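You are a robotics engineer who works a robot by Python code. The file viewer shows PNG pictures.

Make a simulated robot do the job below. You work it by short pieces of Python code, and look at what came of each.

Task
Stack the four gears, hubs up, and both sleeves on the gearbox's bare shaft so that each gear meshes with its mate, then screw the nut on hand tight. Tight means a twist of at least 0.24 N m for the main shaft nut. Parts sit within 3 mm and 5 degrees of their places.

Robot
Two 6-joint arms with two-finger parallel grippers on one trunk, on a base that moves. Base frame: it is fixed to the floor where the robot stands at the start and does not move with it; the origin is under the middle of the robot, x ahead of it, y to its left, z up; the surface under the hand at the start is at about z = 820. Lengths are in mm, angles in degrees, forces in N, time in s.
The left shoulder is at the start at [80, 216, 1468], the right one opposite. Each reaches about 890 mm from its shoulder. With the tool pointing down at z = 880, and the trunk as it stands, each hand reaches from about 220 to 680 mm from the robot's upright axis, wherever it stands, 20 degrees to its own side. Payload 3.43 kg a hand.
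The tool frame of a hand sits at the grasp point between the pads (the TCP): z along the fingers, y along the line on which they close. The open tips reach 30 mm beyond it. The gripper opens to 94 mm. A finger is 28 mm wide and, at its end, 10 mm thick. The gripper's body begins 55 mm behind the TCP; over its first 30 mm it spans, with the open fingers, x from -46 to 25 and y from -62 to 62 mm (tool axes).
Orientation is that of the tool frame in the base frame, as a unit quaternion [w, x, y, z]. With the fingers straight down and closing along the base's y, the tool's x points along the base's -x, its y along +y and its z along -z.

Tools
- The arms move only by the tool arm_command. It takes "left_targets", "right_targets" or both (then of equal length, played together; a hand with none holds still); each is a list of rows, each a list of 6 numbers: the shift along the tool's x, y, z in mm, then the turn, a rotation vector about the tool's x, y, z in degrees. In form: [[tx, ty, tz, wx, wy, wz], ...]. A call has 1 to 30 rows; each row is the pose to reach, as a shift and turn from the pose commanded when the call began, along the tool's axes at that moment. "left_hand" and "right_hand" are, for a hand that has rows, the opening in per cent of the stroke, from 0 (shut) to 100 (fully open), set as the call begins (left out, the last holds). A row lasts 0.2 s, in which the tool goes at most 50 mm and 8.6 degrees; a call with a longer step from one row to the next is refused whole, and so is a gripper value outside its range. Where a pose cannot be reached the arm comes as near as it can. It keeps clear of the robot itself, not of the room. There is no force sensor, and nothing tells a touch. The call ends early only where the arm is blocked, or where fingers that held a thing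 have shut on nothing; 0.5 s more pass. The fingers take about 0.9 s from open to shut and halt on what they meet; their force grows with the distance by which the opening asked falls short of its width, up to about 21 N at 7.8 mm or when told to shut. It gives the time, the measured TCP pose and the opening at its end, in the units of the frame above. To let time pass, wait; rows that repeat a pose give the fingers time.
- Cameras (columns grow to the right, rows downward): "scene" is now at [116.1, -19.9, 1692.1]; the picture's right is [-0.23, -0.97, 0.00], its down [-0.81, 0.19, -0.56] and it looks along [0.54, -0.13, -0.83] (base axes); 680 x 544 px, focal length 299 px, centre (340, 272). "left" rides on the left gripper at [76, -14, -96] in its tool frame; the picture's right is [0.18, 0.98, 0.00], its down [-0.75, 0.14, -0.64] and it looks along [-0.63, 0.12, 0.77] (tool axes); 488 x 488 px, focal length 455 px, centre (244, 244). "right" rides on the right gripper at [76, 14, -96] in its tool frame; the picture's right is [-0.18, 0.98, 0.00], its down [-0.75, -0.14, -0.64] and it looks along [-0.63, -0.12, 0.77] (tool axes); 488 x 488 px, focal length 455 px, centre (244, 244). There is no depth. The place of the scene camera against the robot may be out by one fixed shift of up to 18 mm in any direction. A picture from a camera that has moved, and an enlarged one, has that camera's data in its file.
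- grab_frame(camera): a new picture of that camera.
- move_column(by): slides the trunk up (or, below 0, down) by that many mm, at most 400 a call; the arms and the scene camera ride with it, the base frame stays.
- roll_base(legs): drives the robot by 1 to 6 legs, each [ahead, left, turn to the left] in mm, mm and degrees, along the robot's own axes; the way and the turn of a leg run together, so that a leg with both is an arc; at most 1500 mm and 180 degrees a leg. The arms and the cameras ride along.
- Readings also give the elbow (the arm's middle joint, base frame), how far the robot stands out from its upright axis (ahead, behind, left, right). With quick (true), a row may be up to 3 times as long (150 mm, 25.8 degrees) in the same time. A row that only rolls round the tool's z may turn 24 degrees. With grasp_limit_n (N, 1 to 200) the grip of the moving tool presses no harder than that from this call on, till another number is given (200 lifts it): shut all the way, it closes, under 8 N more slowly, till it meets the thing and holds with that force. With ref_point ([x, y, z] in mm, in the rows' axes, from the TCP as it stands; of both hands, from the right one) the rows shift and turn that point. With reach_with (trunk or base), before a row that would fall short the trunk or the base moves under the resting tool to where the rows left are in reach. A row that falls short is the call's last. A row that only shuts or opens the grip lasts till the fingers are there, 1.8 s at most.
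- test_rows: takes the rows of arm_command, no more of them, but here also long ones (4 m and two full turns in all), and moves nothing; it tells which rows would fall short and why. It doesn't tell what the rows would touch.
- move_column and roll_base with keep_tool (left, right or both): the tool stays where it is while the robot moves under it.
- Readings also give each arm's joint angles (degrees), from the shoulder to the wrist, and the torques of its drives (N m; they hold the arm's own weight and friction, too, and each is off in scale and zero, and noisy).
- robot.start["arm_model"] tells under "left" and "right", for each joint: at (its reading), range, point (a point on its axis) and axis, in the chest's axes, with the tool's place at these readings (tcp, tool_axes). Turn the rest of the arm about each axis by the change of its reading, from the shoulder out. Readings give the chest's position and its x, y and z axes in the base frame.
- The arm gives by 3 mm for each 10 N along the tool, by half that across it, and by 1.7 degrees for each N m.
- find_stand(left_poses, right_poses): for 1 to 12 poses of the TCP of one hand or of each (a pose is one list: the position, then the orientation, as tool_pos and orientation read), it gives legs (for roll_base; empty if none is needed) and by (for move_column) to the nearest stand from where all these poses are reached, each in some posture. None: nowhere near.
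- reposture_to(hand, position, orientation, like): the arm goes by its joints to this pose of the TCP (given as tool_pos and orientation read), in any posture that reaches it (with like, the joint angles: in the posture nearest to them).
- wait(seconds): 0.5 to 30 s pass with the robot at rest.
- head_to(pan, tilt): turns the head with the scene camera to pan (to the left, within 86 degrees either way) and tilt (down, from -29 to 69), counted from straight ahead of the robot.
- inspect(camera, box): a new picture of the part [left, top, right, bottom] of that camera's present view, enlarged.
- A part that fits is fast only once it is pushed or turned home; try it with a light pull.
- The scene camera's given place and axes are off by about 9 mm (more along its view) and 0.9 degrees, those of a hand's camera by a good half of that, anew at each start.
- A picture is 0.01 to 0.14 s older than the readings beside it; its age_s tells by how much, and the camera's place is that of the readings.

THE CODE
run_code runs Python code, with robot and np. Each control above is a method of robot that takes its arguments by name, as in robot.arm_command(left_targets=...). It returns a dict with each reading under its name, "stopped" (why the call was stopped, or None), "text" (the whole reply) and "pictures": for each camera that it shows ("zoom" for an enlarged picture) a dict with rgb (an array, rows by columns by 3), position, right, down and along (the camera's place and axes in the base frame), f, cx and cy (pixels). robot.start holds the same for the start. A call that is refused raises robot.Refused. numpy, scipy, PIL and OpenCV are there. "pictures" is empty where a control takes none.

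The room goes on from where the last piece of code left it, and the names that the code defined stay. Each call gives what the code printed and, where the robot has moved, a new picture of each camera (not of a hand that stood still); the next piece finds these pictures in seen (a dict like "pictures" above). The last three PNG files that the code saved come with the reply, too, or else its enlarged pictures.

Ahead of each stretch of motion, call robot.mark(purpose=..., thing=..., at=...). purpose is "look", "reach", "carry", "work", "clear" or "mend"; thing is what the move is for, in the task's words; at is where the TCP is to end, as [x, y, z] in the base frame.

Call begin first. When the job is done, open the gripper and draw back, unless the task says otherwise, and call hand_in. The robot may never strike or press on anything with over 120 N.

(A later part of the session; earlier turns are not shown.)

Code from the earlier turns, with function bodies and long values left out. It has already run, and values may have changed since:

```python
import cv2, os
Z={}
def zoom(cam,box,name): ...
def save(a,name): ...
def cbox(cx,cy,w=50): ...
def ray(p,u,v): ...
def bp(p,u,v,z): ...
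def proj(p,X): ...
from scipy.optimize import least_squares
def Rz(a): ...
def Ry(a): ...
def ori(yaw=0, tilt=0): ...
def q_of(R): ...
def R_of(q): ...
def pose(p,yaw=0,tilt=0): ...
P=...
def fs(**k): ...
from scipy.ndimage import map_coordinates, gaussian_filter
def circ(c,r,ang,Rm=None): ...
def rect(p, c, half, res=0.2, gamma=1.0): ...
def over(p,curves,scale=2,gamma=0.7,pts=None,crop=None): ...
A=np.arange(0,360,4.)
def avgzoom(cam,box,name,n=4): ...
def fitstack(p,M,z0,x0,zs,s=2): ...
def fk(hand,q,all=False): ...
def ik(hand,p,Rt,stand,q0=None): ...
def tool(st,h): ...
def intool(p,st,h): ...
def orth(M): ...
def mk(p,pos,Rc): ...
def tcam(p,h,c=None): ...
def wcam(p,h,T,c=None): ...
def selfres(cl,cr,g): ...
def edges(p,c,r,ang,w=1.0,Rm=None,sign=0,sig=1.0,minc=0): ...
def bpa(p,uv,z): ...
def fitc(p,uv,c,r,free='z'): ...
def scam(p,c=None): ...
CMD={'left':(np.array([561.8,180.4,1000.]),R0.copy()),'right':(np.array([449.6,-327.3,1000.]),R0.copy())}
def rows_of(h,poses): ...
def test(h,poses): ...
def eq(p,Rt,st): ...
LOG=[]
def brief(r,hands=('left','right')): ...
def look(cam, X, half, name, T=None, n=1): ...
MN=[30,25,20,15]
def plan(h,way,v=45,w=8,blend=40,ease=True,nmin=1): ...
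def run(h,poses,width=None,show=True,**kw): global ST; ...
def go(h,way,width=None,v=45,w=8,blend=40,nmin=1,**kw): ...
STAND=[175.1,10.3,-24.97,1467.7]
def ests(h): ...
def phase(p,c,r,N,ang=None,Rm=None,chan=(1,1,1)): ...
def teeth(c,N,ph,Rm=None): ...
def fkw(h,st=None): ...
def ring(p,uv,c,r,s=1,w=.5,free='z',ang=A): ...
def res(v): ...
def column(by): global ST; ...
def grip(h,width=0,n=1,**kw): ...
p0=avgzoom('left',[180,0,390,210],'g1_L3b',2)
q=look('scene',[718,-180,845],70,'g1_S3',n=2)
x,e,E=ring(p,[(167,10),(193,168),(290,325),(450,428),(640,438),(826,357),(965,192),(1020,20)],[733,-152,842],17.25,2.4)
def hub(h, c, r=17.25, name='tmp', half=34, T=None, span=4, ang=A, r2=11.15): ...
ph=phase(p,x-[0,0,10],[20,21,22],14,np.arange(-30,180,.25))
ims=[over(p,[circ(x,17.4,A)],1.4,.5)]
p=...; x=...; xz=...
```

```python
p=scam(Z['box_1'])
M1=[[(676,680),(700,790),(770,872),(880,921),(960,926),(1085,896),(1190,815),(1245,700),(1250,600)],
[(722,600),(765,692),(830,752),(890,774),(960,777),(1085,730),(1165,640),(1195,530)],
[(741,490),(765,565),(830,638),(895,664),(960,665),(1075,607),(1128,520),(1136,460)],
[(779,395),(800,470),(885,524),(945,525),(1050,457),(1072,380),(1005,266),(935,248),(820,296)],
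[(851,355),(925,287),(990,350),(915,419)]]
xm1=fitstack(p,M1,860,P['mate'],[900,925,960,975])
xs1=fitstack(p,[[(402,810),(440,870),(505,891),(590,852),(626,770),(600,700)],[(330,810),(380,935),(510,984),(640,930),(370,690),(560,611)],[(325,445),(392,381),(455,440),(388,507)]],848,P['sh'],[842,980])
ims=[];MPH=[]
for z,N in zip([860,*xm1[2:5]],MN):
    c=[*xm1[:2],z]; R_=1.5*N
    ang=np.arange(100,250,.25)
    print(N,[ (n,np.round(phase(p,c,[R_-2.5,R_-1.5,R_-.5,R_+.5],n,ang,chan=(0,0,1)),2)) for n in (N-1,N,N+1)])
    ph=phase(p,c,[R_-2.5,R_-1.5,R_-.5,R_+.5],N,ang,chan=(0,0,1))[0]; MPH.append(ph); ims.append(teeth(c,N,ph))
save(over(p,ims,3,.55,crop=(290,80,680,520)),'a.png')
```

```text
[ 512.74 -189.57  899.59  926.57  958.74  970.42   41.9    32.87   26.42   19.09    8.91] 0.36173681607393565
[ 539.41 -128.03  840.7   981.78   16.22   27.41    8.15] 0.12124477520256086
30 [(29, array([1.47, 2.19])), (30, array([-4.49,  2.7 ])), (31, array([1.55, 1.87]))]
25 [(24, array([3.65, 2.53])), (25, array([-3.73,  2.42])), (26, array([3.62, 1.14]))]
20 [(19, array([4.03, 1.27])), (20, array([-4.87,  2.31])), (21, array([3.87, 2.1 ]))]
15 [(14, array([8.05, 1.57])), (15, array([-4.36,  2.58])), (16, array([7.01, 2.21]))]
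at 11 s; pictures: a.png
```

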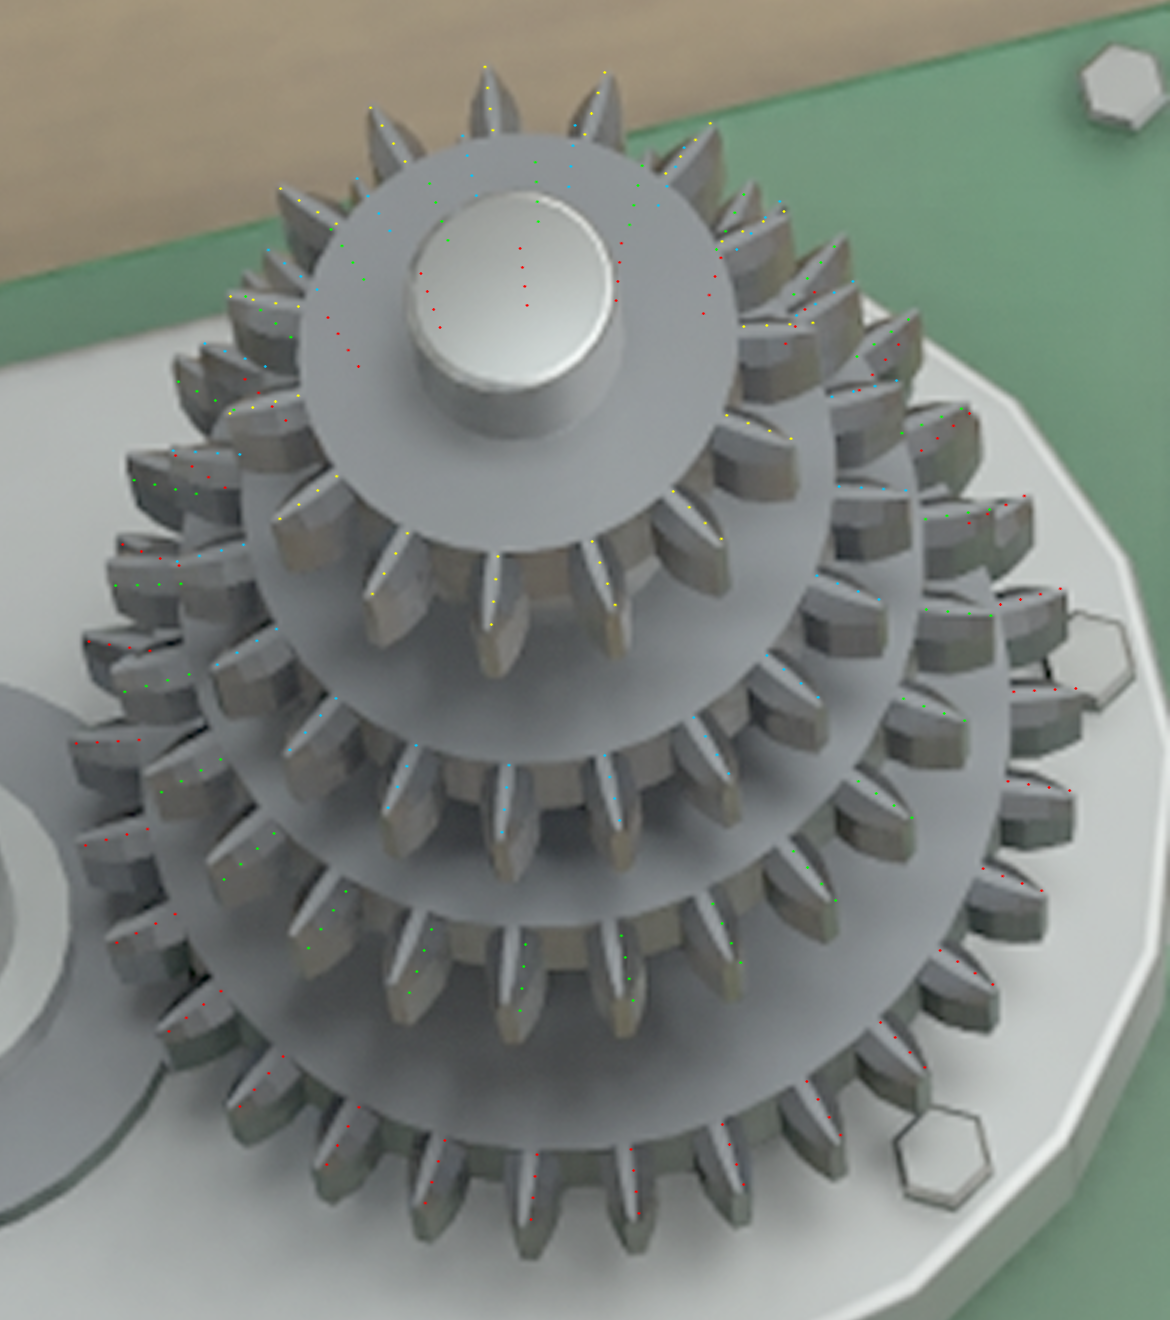

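```python
P['sh']=np.array([543.,-130.]); P['mate']=P['sh']+[-26.4,-61.3]
robot.mark(purpose='carry',thing='smallest gear',at=[543,-130,935])
column(37)
ps=plan('left',[(CMD['left'][0]+[-25,0,115],ori(-110)),([586,-153,1034],ori(-118.8))],blend=70); print(len(ps),test('left',ps))
run('left',ps); T=ests('left')
p=look('left',[*P['sh'],978],22,'sh_L7',CMD['left'],n=2)
save(over(p,[circ([*P['sh'],982.5],8.2,A)],2.4,.5),'a.png')
```

```text
t 11.8 stopped None base [176.1, 11.2, -25.0] chest [177.4, 8.6, 1504.9]
  left [ 730.9 -152.4  898.4] d [ 1.64 -0.42 -1.4 ] rot [-0.23  0.11  0.05] w 33.9 
    q [-14.6, 27.8, 0.0, 51.0, 0.1, -78.7, -65.4] tq [1.41, 16.96, 0.36, 6.71, -0.02, -0.1, 0.09]
  right [ 446.4 -476.8 1036.4] d [ 2.02 -0.46 -0.6 ] rot [0.02 0.11 0.01] w 94.0 
    q [16.8, 6.8, 0.0, 106.4, 0.0, -113.3, -16.8] tq [0.34, 11.39, -0.66, 6.72, -0.03, -0.07, 0.08]
[-836.0, 4.0]
7 every row is in reach
t 13.7 stopped None base [176.1, 11.2, -25.0] chest [176.9, 8.9, 1505.0]
  left [ 586.  -154.7 1033.3] d [ 0.  -1.7 -0.7] rot [ 0.02 -0.26  0.24] w 33.9 
    q [-27.9, 9.9, 0.0, 101.9, -0.2, -111.7, -65.9] tq [1.85, 12.16, 0.4, 6.64, 0.04, -0.1, 0.07]
   read [ 0.  -1.7 -0.7] [ 0.02 -0.26  0.24]
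   cam [1.26 0.76 0.22] [-0.01 -0.24  0.23]
   fk [-0.92  0.45 -0.76] [ 0.02 -0.22  0.1 ]
at 14 s; pictures: scene, right, left, a.png
```

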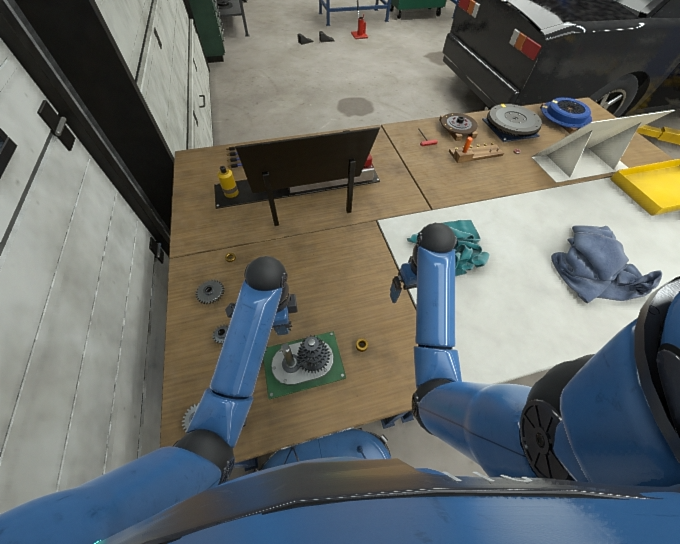

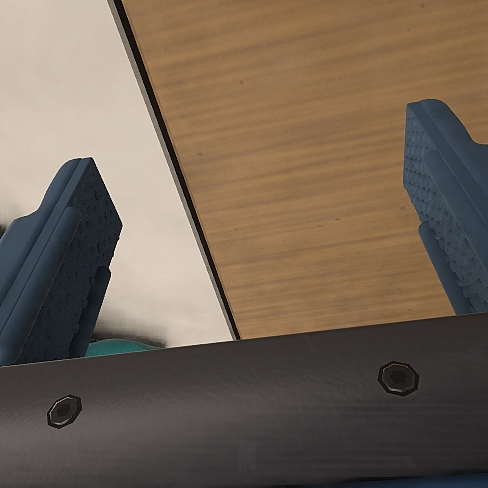

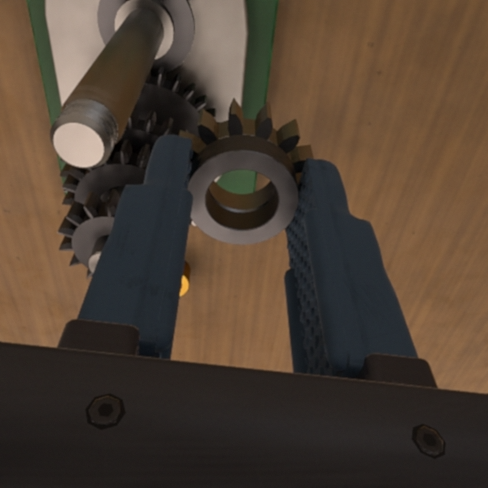

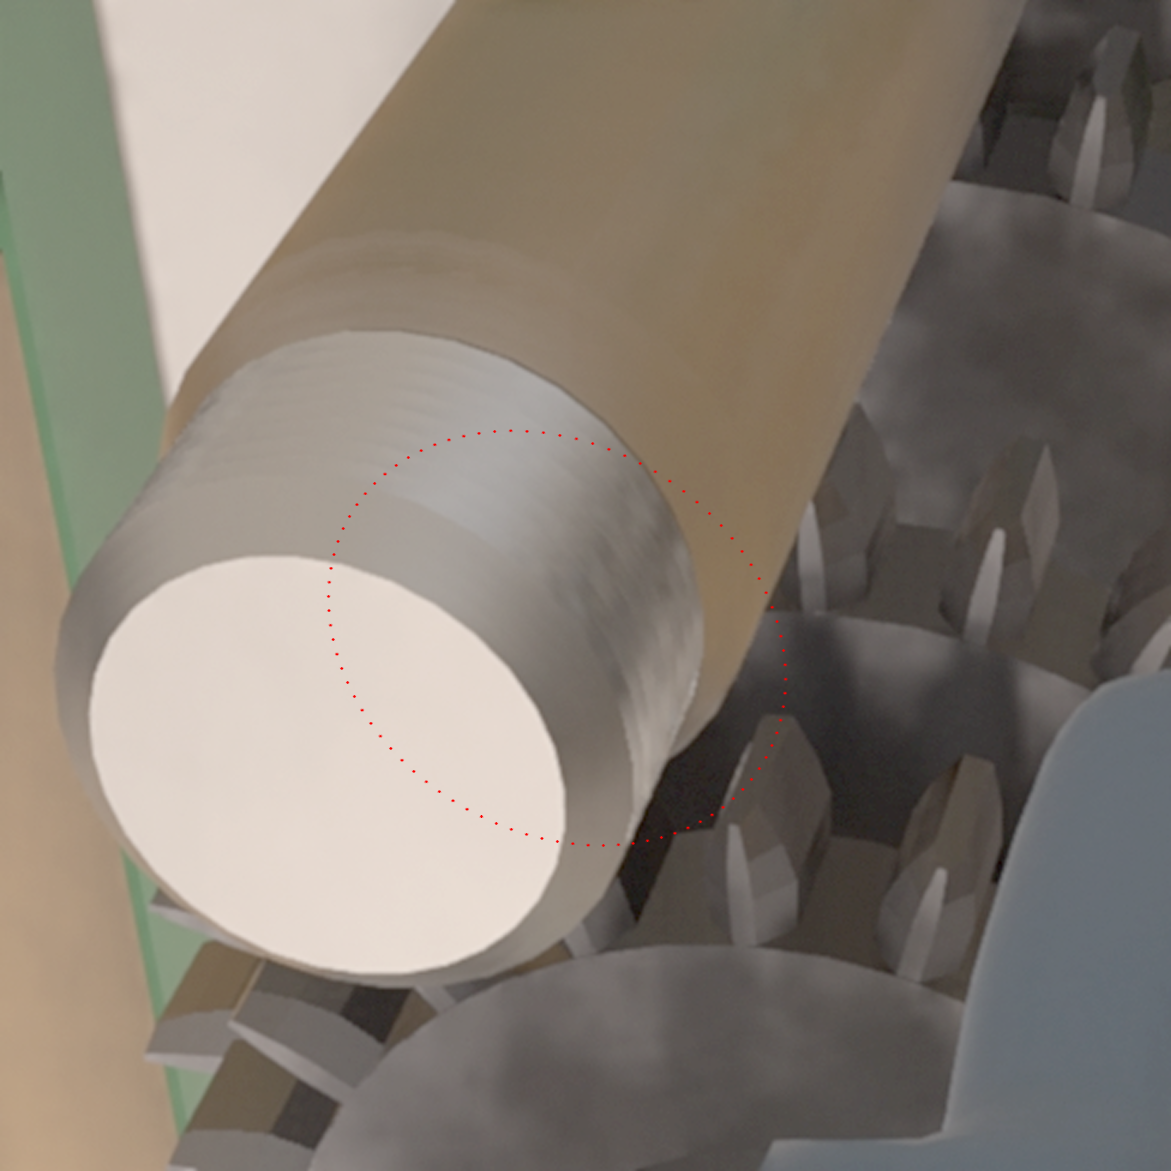

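```python
T7=CMD['left']
p=wcam(Z['sh_L7'],'left',T7)
x,e,Etip=ring(p,[(90,715),(280,555),(565,810),(375,974),(150,590),(480,650),(160,865),(510,930)],[*P['sh'],983],8.0,2.4); print('r=8',x,e)
uvt=proj(p,x)
p0=scam(Z['box']);p1=scam(Z['box_1'])
for z in (980,985,990,995,1000):
    print(z,bp(p,*uvt,z),fitc(p,Etip,[x[0],x[1],z],8,'r')[0][2],bp(p0,168,42.3,z),bp(p1,195,222,z))
q=avgzoom('left',[40,0,240,200],'sh_L7b',2); q=wcam(q,'left',T7)
save(over(q,[],2.4,.45),'a.png')
q2=look('scene',[530,-160,915],65,'box_2',n=3); save(over(q2,[circ(x,8,A)],2,.55),'b.png')
q3=avgzoom('left',[40,140,180,280],'sh_L7c',2); q3=wcam(q3,'left',T7); save(over(q3,[],2,.45),'c.png')
```

```text
r=8 [ 538.04 -127.9   993.09] 0.024
980 [ 530.91 -132.77  980.  ] 8.77563663359135 [ 545.34 -129.62  980.  ] [ 540.04 -128.34  980.  ]
985 [ 533.63 -130.91  985.  ] 8.47925998424498 [ 542.23 -128.92  985.  ] [ 538.04 -127.87  985.  ]
990 [ 536.36 -129.05  990.  ] 8.182881873973907 [ 539.12 -128.21  990.  ] [ 536.05 -127.39  990.  ]
995 [ 539.09 -127.19  995.  ] 7.8865023069446405 [ 536.01 -127.5   995.  ] [ 534.05 -126.92  995.  ]
1000 [ 541.82 -125.32 1000.  ] 7.59012129006592 [ 532.9  -126.79 1000.  ] [ 532.05 -126.45 1000.  ]
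at 14 s; pictures: a.png, b.png, c.png
```

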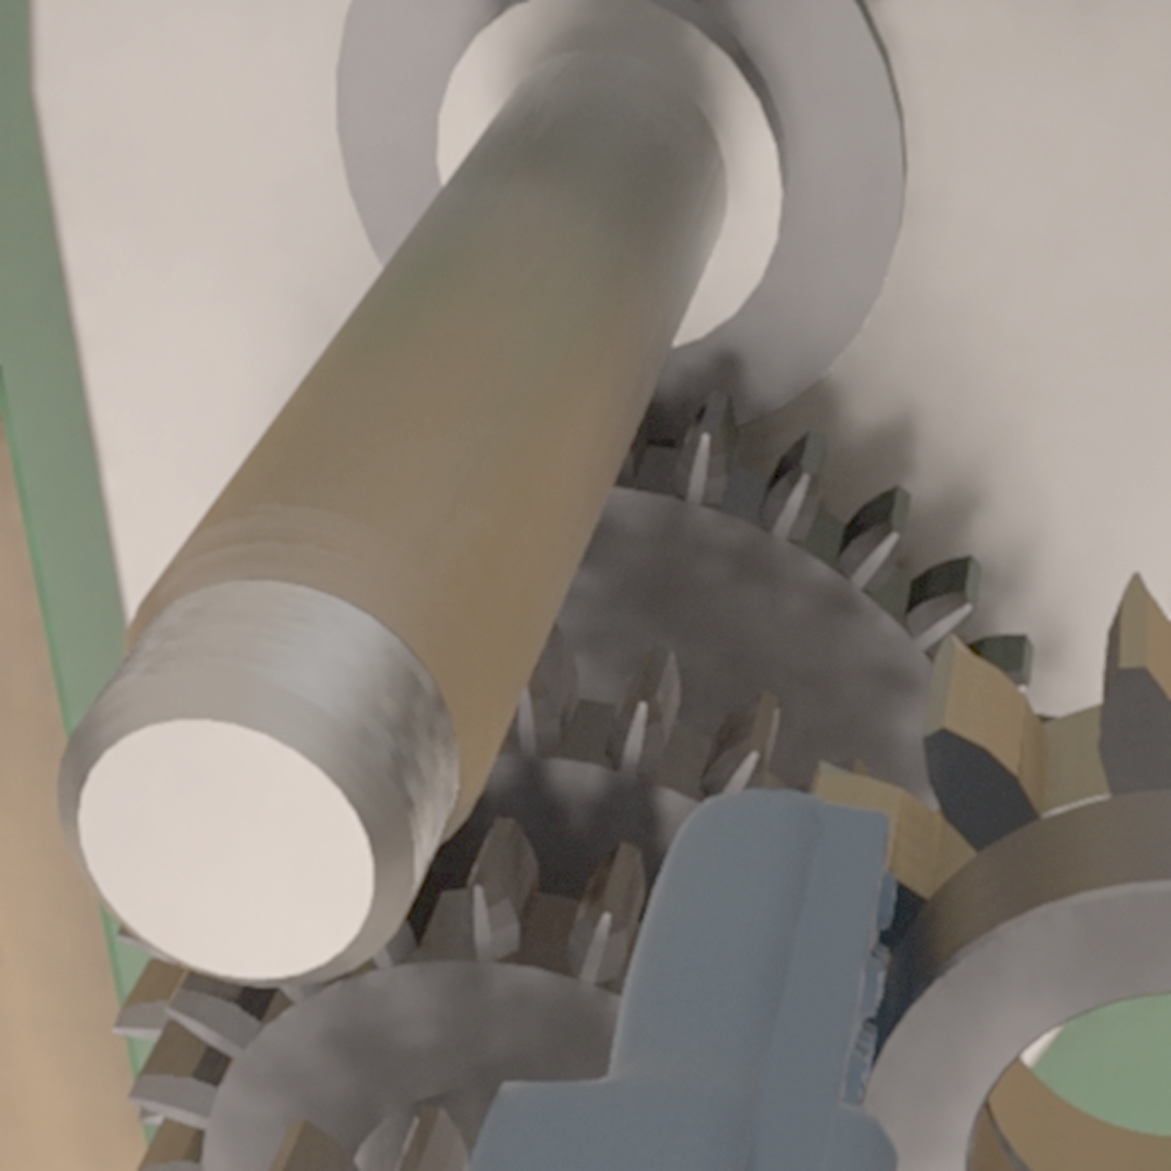

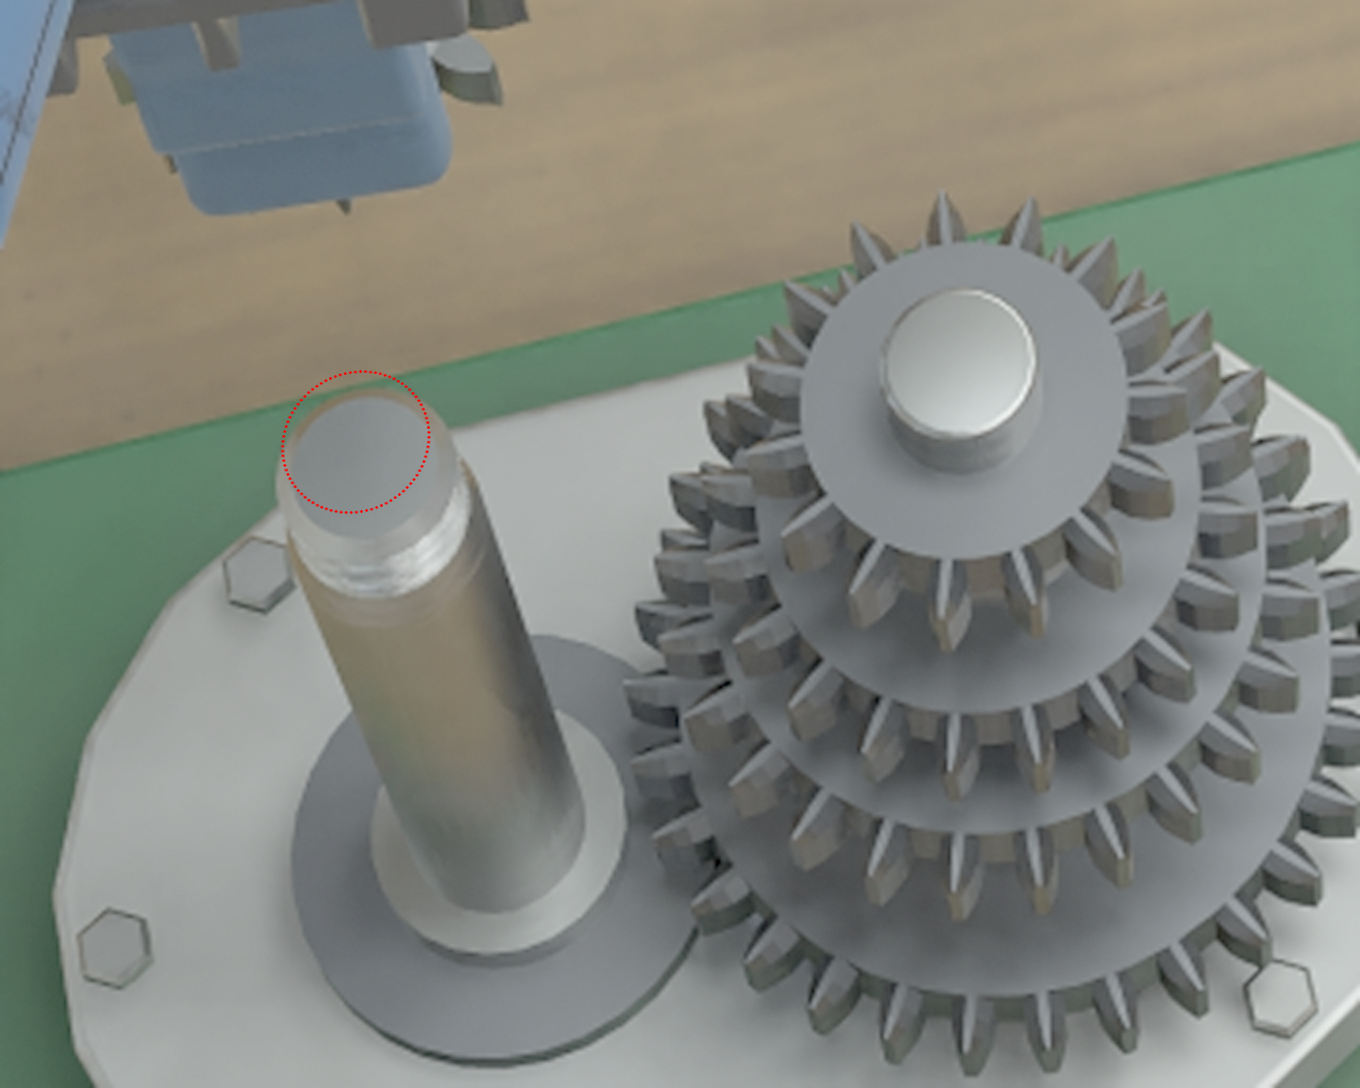

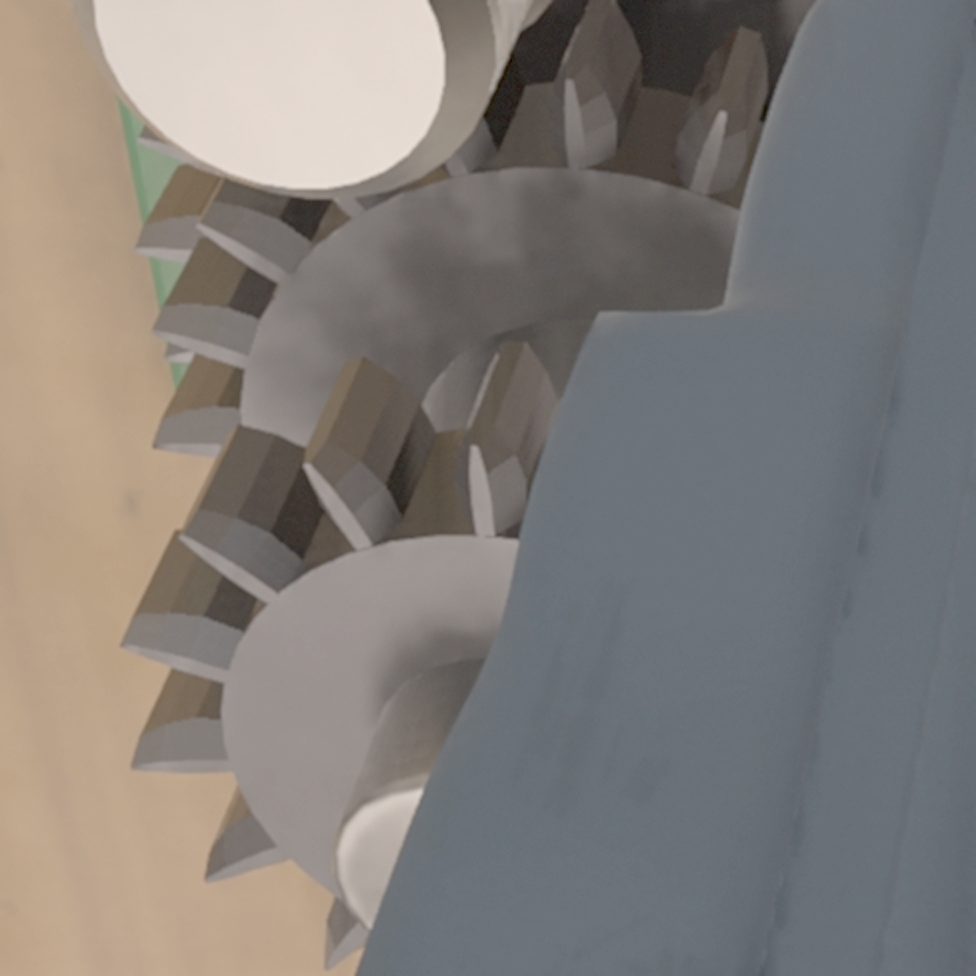

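```python
def sil(p,uv,c):  # distance of the sight line from the upright axis through c
    o,d=ray(p,*uv); n=np.array([-d[1],d[0]]); n/=np.linalg.norm(n); return abs((np.array(c[:2])-o[:2])@n)
for nm,T in(('cmd',T7),('fk',fkw('left'))):
    p=wcam(Z['sh_L7'],'left',T); q=wcam(Z['sh_L7b'],'left',T); q3=wcam(Z['sh_L7c'],'left',T)
    x,e=fitc(p,Etip,[538,-128,993],8.0); print(nm,'tip',x)
    print(' shaft r',[round(sil(p,np.array(u)/2.4,x),2) for u in [(455,2),(1025,2),(270,255),(770,600)]],[round(sil(q,np.array(u)/2.4,x),2) for u in [(441,187),(672,347)]],'thread r',[round(sil(p,np.array(u)/2.4,x),2) for u in [(130,505),(660,775)]])
    xc,e,Ec=ring(q,[(441,185),(438,120),(470,42),(525,2),(740,70),(782,185),(755,292),(680,344)],[*x[:2],858],16,2.4,ang=np.r_[-60:60:3.,110:170:3.]); print(' collar',xc,e,fitc(q,Ec,[*x[:2],858],16,'r'),fitc(q,Ec,[*x[:2],860],16,'r'))
    MM=[(q,2.4,[(612,486),(690,503),(785,538),(858,585),(918,643),(932,665)]),(q,2.4,[(500,757),(560,757),(630,770),(700,798)]),(q3,2,[(241,420),(255,335),(310,247),(400,194),(480,172),(560,168),(660,181),(738,209)]),(q3,2,[(332,895),(260,832),(228,765),(224,680),(272,597),(365,548),(450,535),(515,539)])]
    TT=[(q,2.4,[(706,433),(807,476),(897,533),(970,604)]),(q,2.4,[(522,692),(643,703),(757,751)]),(q3,2,[(153,447),(155,327),(199,226),(568,79),(724,112)]),(q3,2,[(328,968),(206,880),(132,768),(122,645),(181,538),(305,464),(473,446)])]
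    def res(v):
        o=[]
        for i in range(4):
            for (pp,s,uv),rr in((MM[i],1.5*MN[i]-3.75),(TT[i],1.5*MN[i]+3)): o+=list(np.linalg.norm(bpa(pp,np.array(uv)/s,v[2+i])[:,:2]-v[:2],axis=1)-rr)
        return o+[(np.linalg.norm(v[:2]-x[:2])-66.3)*.5]
    f=least_squares(res,[512,-189,870,912,935,968]); print(' mates',f.x,np.std(f.fun),'dist',np.linalg.norm(f.x[:2]-x[:2]),'bearing',np.degrees(np.arctan2(*(f.x[:2]-x[:2])[::-1])))
    for i in range(4):
        pp,s,uv=TT[i]; X=bpa(pp,np.array(uv)/s,f.x[2+i])[:,:2]-f.x[:2]; print('  ph',(np.degrees(np.arctan2(X[:,1],X[:,0]))+180/MN[i])%(360/MN[i])-180/MN[i])
c=CMD['left'][0]-[0,0,21.4]
pp,xh,xz=hub('left',c,17.4,name='g1_L7',span=2,ang=np.r_[21:102:3.,201:282:3.]); print(xz-CMD['left'][0],phase(pp,xh-[0,0,10],[20,21,22],14,np.arange(10,110,.25),chan=(-1,0,1)))
save(over(pp,[circ(xh,17.4,A),teeth(xh-[0,0,10],14,0.4),circ(xh-[0,0,22],24,.4+np.arange(14)*360/14),circ(xh-[0,0,22],11.25,A)],2.4,.5),'a.png')
for z in (1039,1041,1043,1046): print(z,ik('left',[538,-128,z],ori(-118.8),STAND)[:2],test('left',[([538,-128,z],ori(-118.8))]))
```

```text
cmd tip [ 538.04 -127.9   993.09]
 shaft r [np.float64(11.2), np.float64(10.4), np.float64(11.07), np.float64(10.91)] [np.float64(11.59), np.float64(10.39)] thread r [np.float64(9.89), np.float64(9.88)]
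 collar [ 537.45 -127.41  860.19] 0.047 (array([ 536.84, -127.82,   16.13]), 0.047) (array([ 537.4 , -127.45,   16.01]), 0.046)
 mates [ 511.14 -188.56  870.86  913.42  935.69  968.05] 0.23390081371490767 dist 66.3613066376064 bearing -113.91423200067393
  ph [-4.93 -5.06 -5.05 -4.88]
  ph [-4.99 -5.17 -5.28]
  ph [-5.33 -6.14 -5.26 -5.25 -5.48]
  ph [-5.23 -5.56 -5.29 -5.56 -5.3  -5.5  -5.61]
fk tip [ 537.16 -127.57  991.7 ]
 shaft r [np.float64(11.14), np.float64(10.62), np.float64(11.04), np.float64(10.97)] [np.float64(11.47), np.float64(10.63)] thread r [np.float64(9.9), np.float64(9.91)]
 collar [ 537.13 -127.    858.9 ] 0.045 (array([ 536.89, -127.17,   16.05]), 0.045) (array([ 537.43, -126.8 ,   15.93]), 0.044)
 mates [ 510.55 -188.3   868.7   911.76  934.14  966.6 ] 0.2327782263890178 dist 66.30150938669676 bearing -113.66553339122326
  ph [-5.03 -5.22 -5.25 -5.12]
  ph [-4.99 -5.19 -5.32]
  ph [-5.36 -6.17 -5.26 -5.18 -5.43]
  ph [-5.27 -5.64 -5.36 -5.54 -5.16 -5.26 -5.34]
  grid [ 586.  -152.8 1012.6] free z [ 586.03 -153.1  1012.28] 0.024 fixed z [ 586.1  -152.89   17.35] bore [ 585.89 -153.07   11.28] 0.055
[  0.03  -0.1  -21.72] (np.float64(1.6705751412021752), np.float64(1.7444646737912635))
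1039 (array([ -31.4 ,    3.08,    0.  ,  111.58,    0.01, -114.68,  -62.42]), 0.0) every row is in reach
1041 (array([ -31.4 ,    3.16,    0.  ,  111.85,    0.01, -115.  ,  -62.42]), 0.1) every row is in reach
1043 (array([ -31.4 ,    3.1 ,    0.  ,  112.18,    0.01, -115.  ,  -62.42]), 1.3) every row is in reach
1046 (array([ -31.4 ,    3.01,    0.  ,  112.67,    0.01, -115.  ,  -62.42]), 3.0) left hand would fall short: row 1 (row 1: joint 5 at its end (1 is at the shoulder); short by 6.0 mm and 0.0 degrees; no clear posture reaches the last pose from here; it does with the base 0.0 mm ahead and 100.0 to the left; it does with the tool turned by [4.0, -14.0, 0.0] degrees about the base axes; with reach_with the robot looks for a place from which the rows are in reach)
at 14 s; pictures: scene, a.png
```

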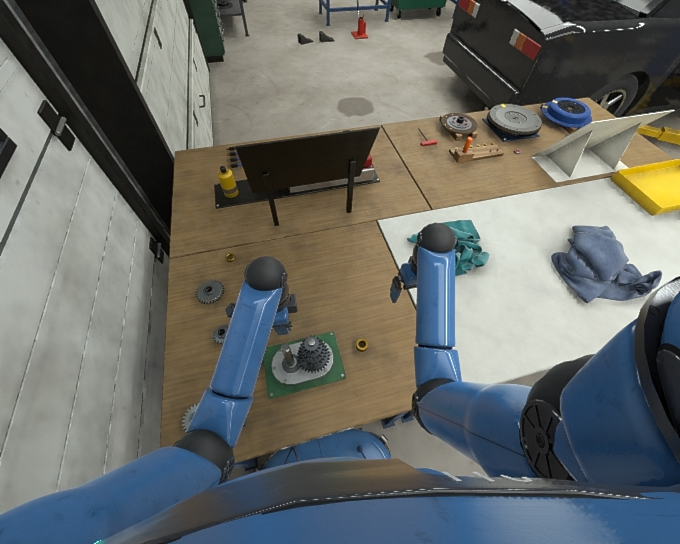

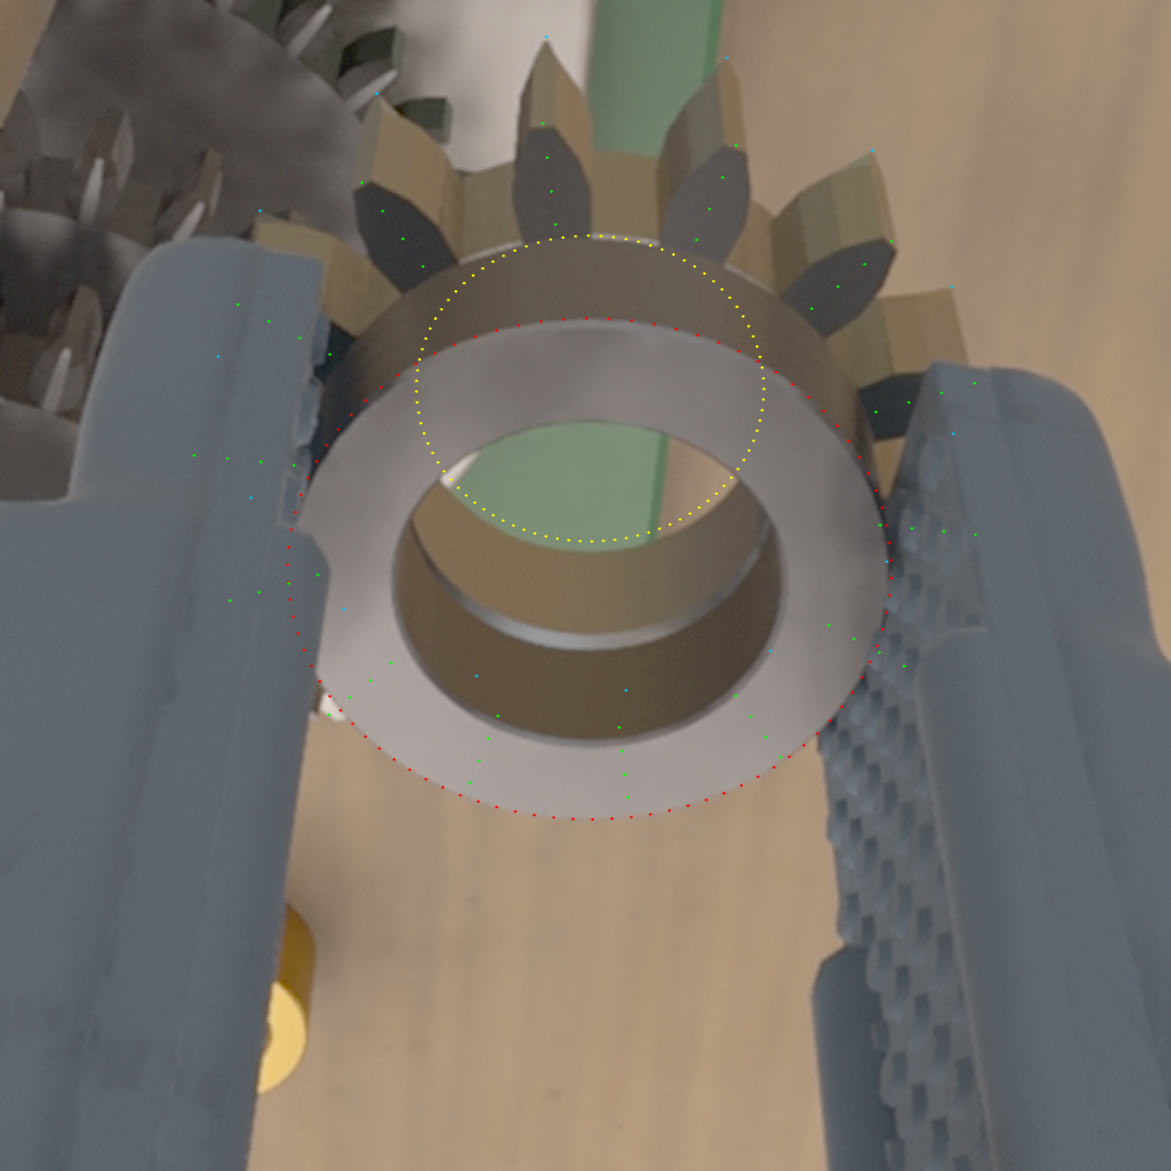

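```python
P['sh']=np.array([538.,-127.9]); P['mate']=P['sh']+[-26.65,-60.7]; ZT=993.; MZ=[871.,913,935,967]
go('left',[([575,-147.3,1041],ori(-118.8)),([*P['sh'],1040.5],ori(-118.8))],v=22,blend=6)
T=ests('left')
def tipcheck(h,name,hubz=21.7,rr=17.4,half=22):
    t,Rm=CMD[h]; c=t+Rm@[0,0,hubz]
    p=look(h,c,half,name,CMD[h],n=2)
    save(over(p,[circ(c,rr,A),circ([*P['sh'],ZT],8,A)],2.4,.5),'a.png'); return p
p=tipcheck('left','L8')
```

```text
t 15.0 stopped None base [176.1, 11.2, -25.0] chest [177.1, 8.7, 1505.0]
  left [ 540.5 -128.2 1039.6] d [ 2.5 -0.3 -0.9] rot [ 0.17 -0.3   0.24] w 33.9 
    q [-31.5, 2.9, 0.0, 111.9, -0.3, -114.7, -62.2] tq [1.88, 9.67, 0.32, 6.87, 0.04, -0.1, 0.05]
   read [ 2.5 -0.3 -0.9] [ 0.17 -0.3   0.24]
   cam [ 1.97 -1.11  0.01] [ 0.06 -0.27  0.21]
   fk [-0.2   0.91 -0.65] [ 0.06 -0.3   0.26]
at 15 s; pictures: scene, left, a.png
```

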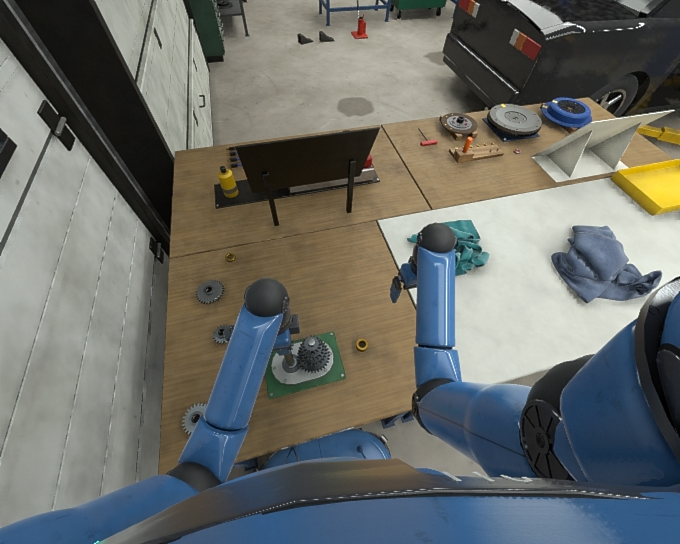

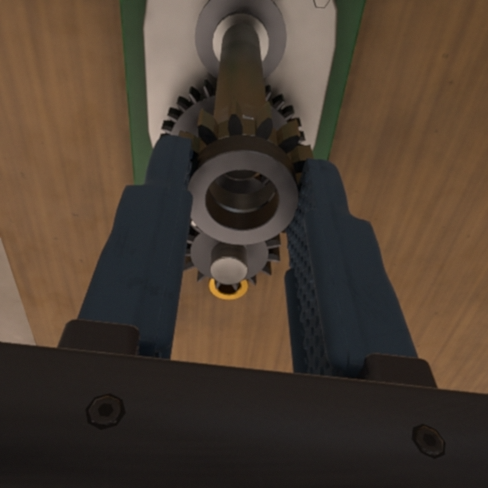

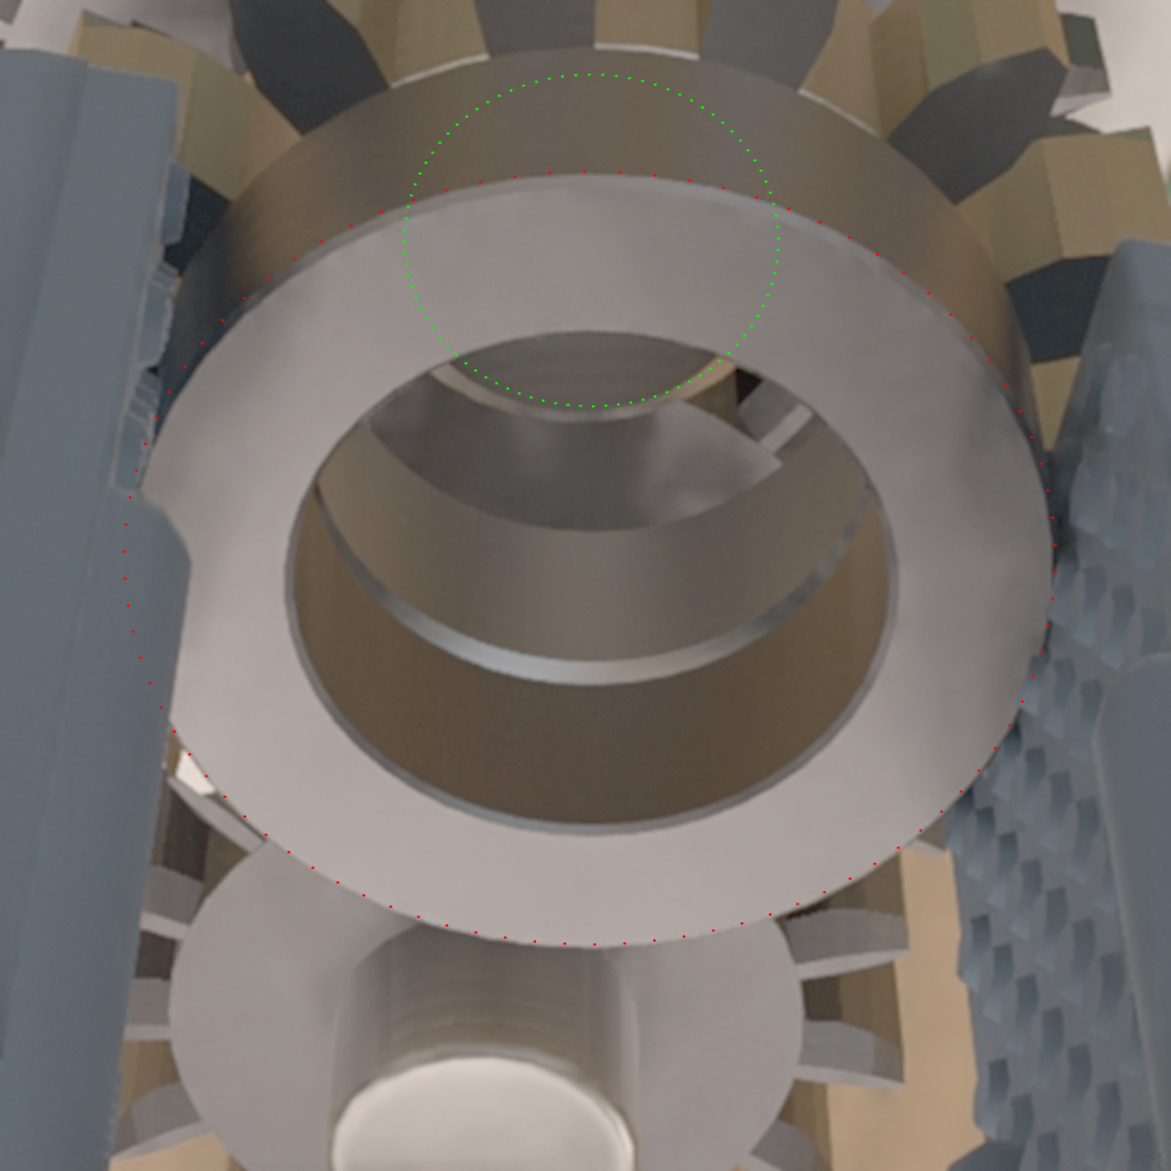

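```python
P['sh']=np.array([537.75,-127.9])
go('left',[([*P['sh'],1004],ori(-118.8))],v=8)
T=ests('left')
p=tipcheck('left','L9')
x,e,E=ring(p,proj(p,circ([*P['sh'],ZT],8,A)),[*P['sh'],ZT],8,w=.8); print('tip',x,e,fitc(p,E,[*P['sh'],ZT],8,'r'))
```

```text
t 16.5 stopped None base [176.1, 11.2, -25.0] chest [176.3, 9.2, 1504.9]
  left [ 538.7 -127.5 1004.7] d [0.95 0.4  0.7 ] rot [ 0.12 -0.2   0.24] w 33.8 
    q [-31.5, 1.5, 0.0, 106.8, -0.2, -108.3, -62.1] tq [1.45, 8.48, 0.38, 6.58, -0.19, 0.11, 0.12]
   read [0.95 0.4  0.7 ] [ 0.12 -0.2   0.24]
   cam [ 1.65 -0.03  0.9 ] [-0.02 -0.06  0.18]
   fk [-0.1   0.62 -0.53] [ 0.1  -0.17  0.29]
tip [ 537.46 -128.1   992.19] 0.03 (array([ 537.66, -127.52,    7.94]), 0.029)
at 17 s; pictures: scene, left, a.png
```

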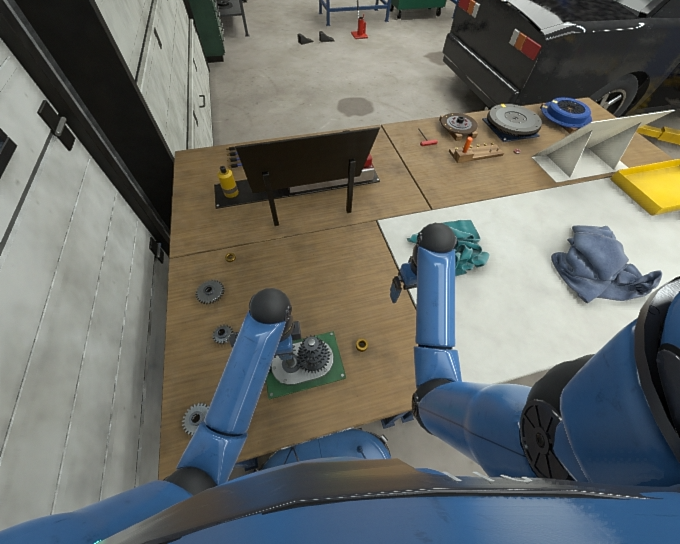

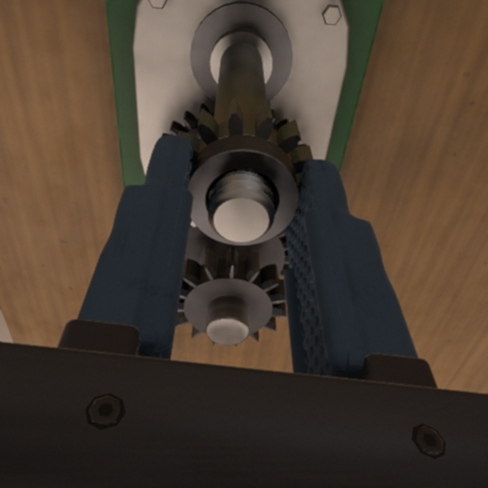

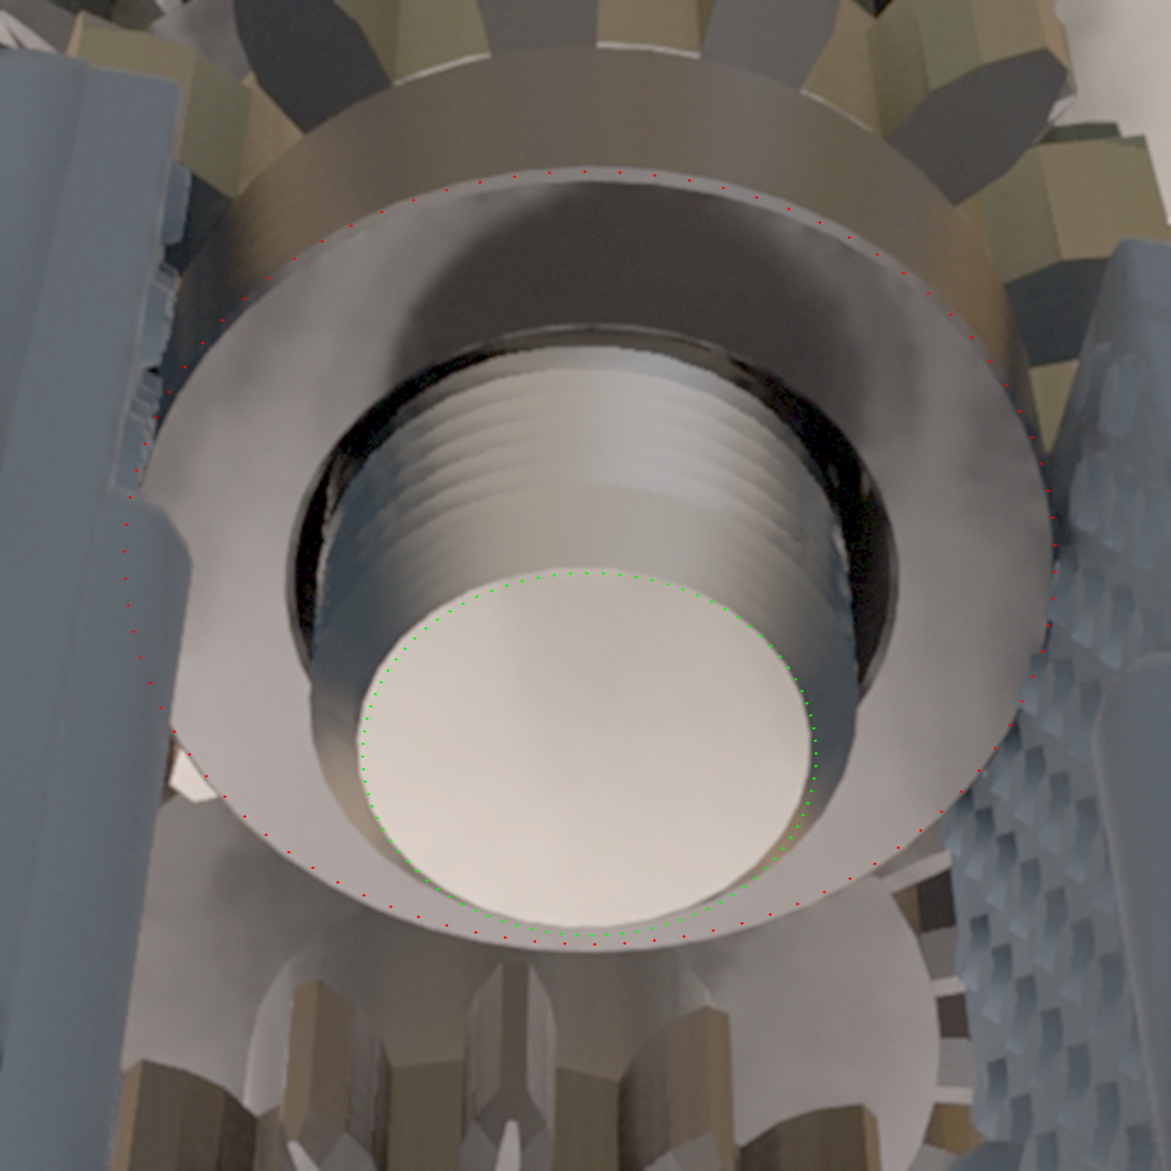

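```python
ZT=992.4; P['sh']=np.array([537.55,-128.0])
go('left',[([*P['sh'],941.5],ori(-118.8))],v=16)
robot.mark(purpose='clear',thing='smallest gear',at=[538,-128,1033])
grip('left',46)
p=look('left',[*P['sh'],875],36,'L10',CMD['left'],n=2)
save(over(p,[circ([*P['sh'],880.7],17.4,A),teeth([*P['sh'],870.7],14,.6)],2.4,.5),'a.png')
```

```text
t 18.0 stopped None base [176.1, 11.2, -25.0] chest [176.2, 9.3, 1504.9]
  left [ 539.3 -128.4  940.3] d [ 1.75 -0.4  -1.2 ] rot [ 0.02 -0.26  0.24] w 33.8 
    q [-31.6, 0.5, 0.0, 96.8, -0.2, -97.2, -62.1] tq [1.46, 8.81, 0.39, 6.76, -0.15, 0.27, 0.11]
t 18.8 stopped None base [176.1, 11.2, -25.0] chest [176.2, 9.2, 1504.9]
  left [ 539.5 -128.6  940.1] d [ 1.95 -0.6  -1.4 ] rot [ 0.02 -0.26  0.24] w 45.8 
    q [-31.6, 0.5, 0.0, 96.8, -0.2, -97.2, -62.1] tq [1.38, 7.97, 0.35, 6.58, -0.04, -0.03, 0.1]
at 19 s; pictures: scene, left, a.png
```

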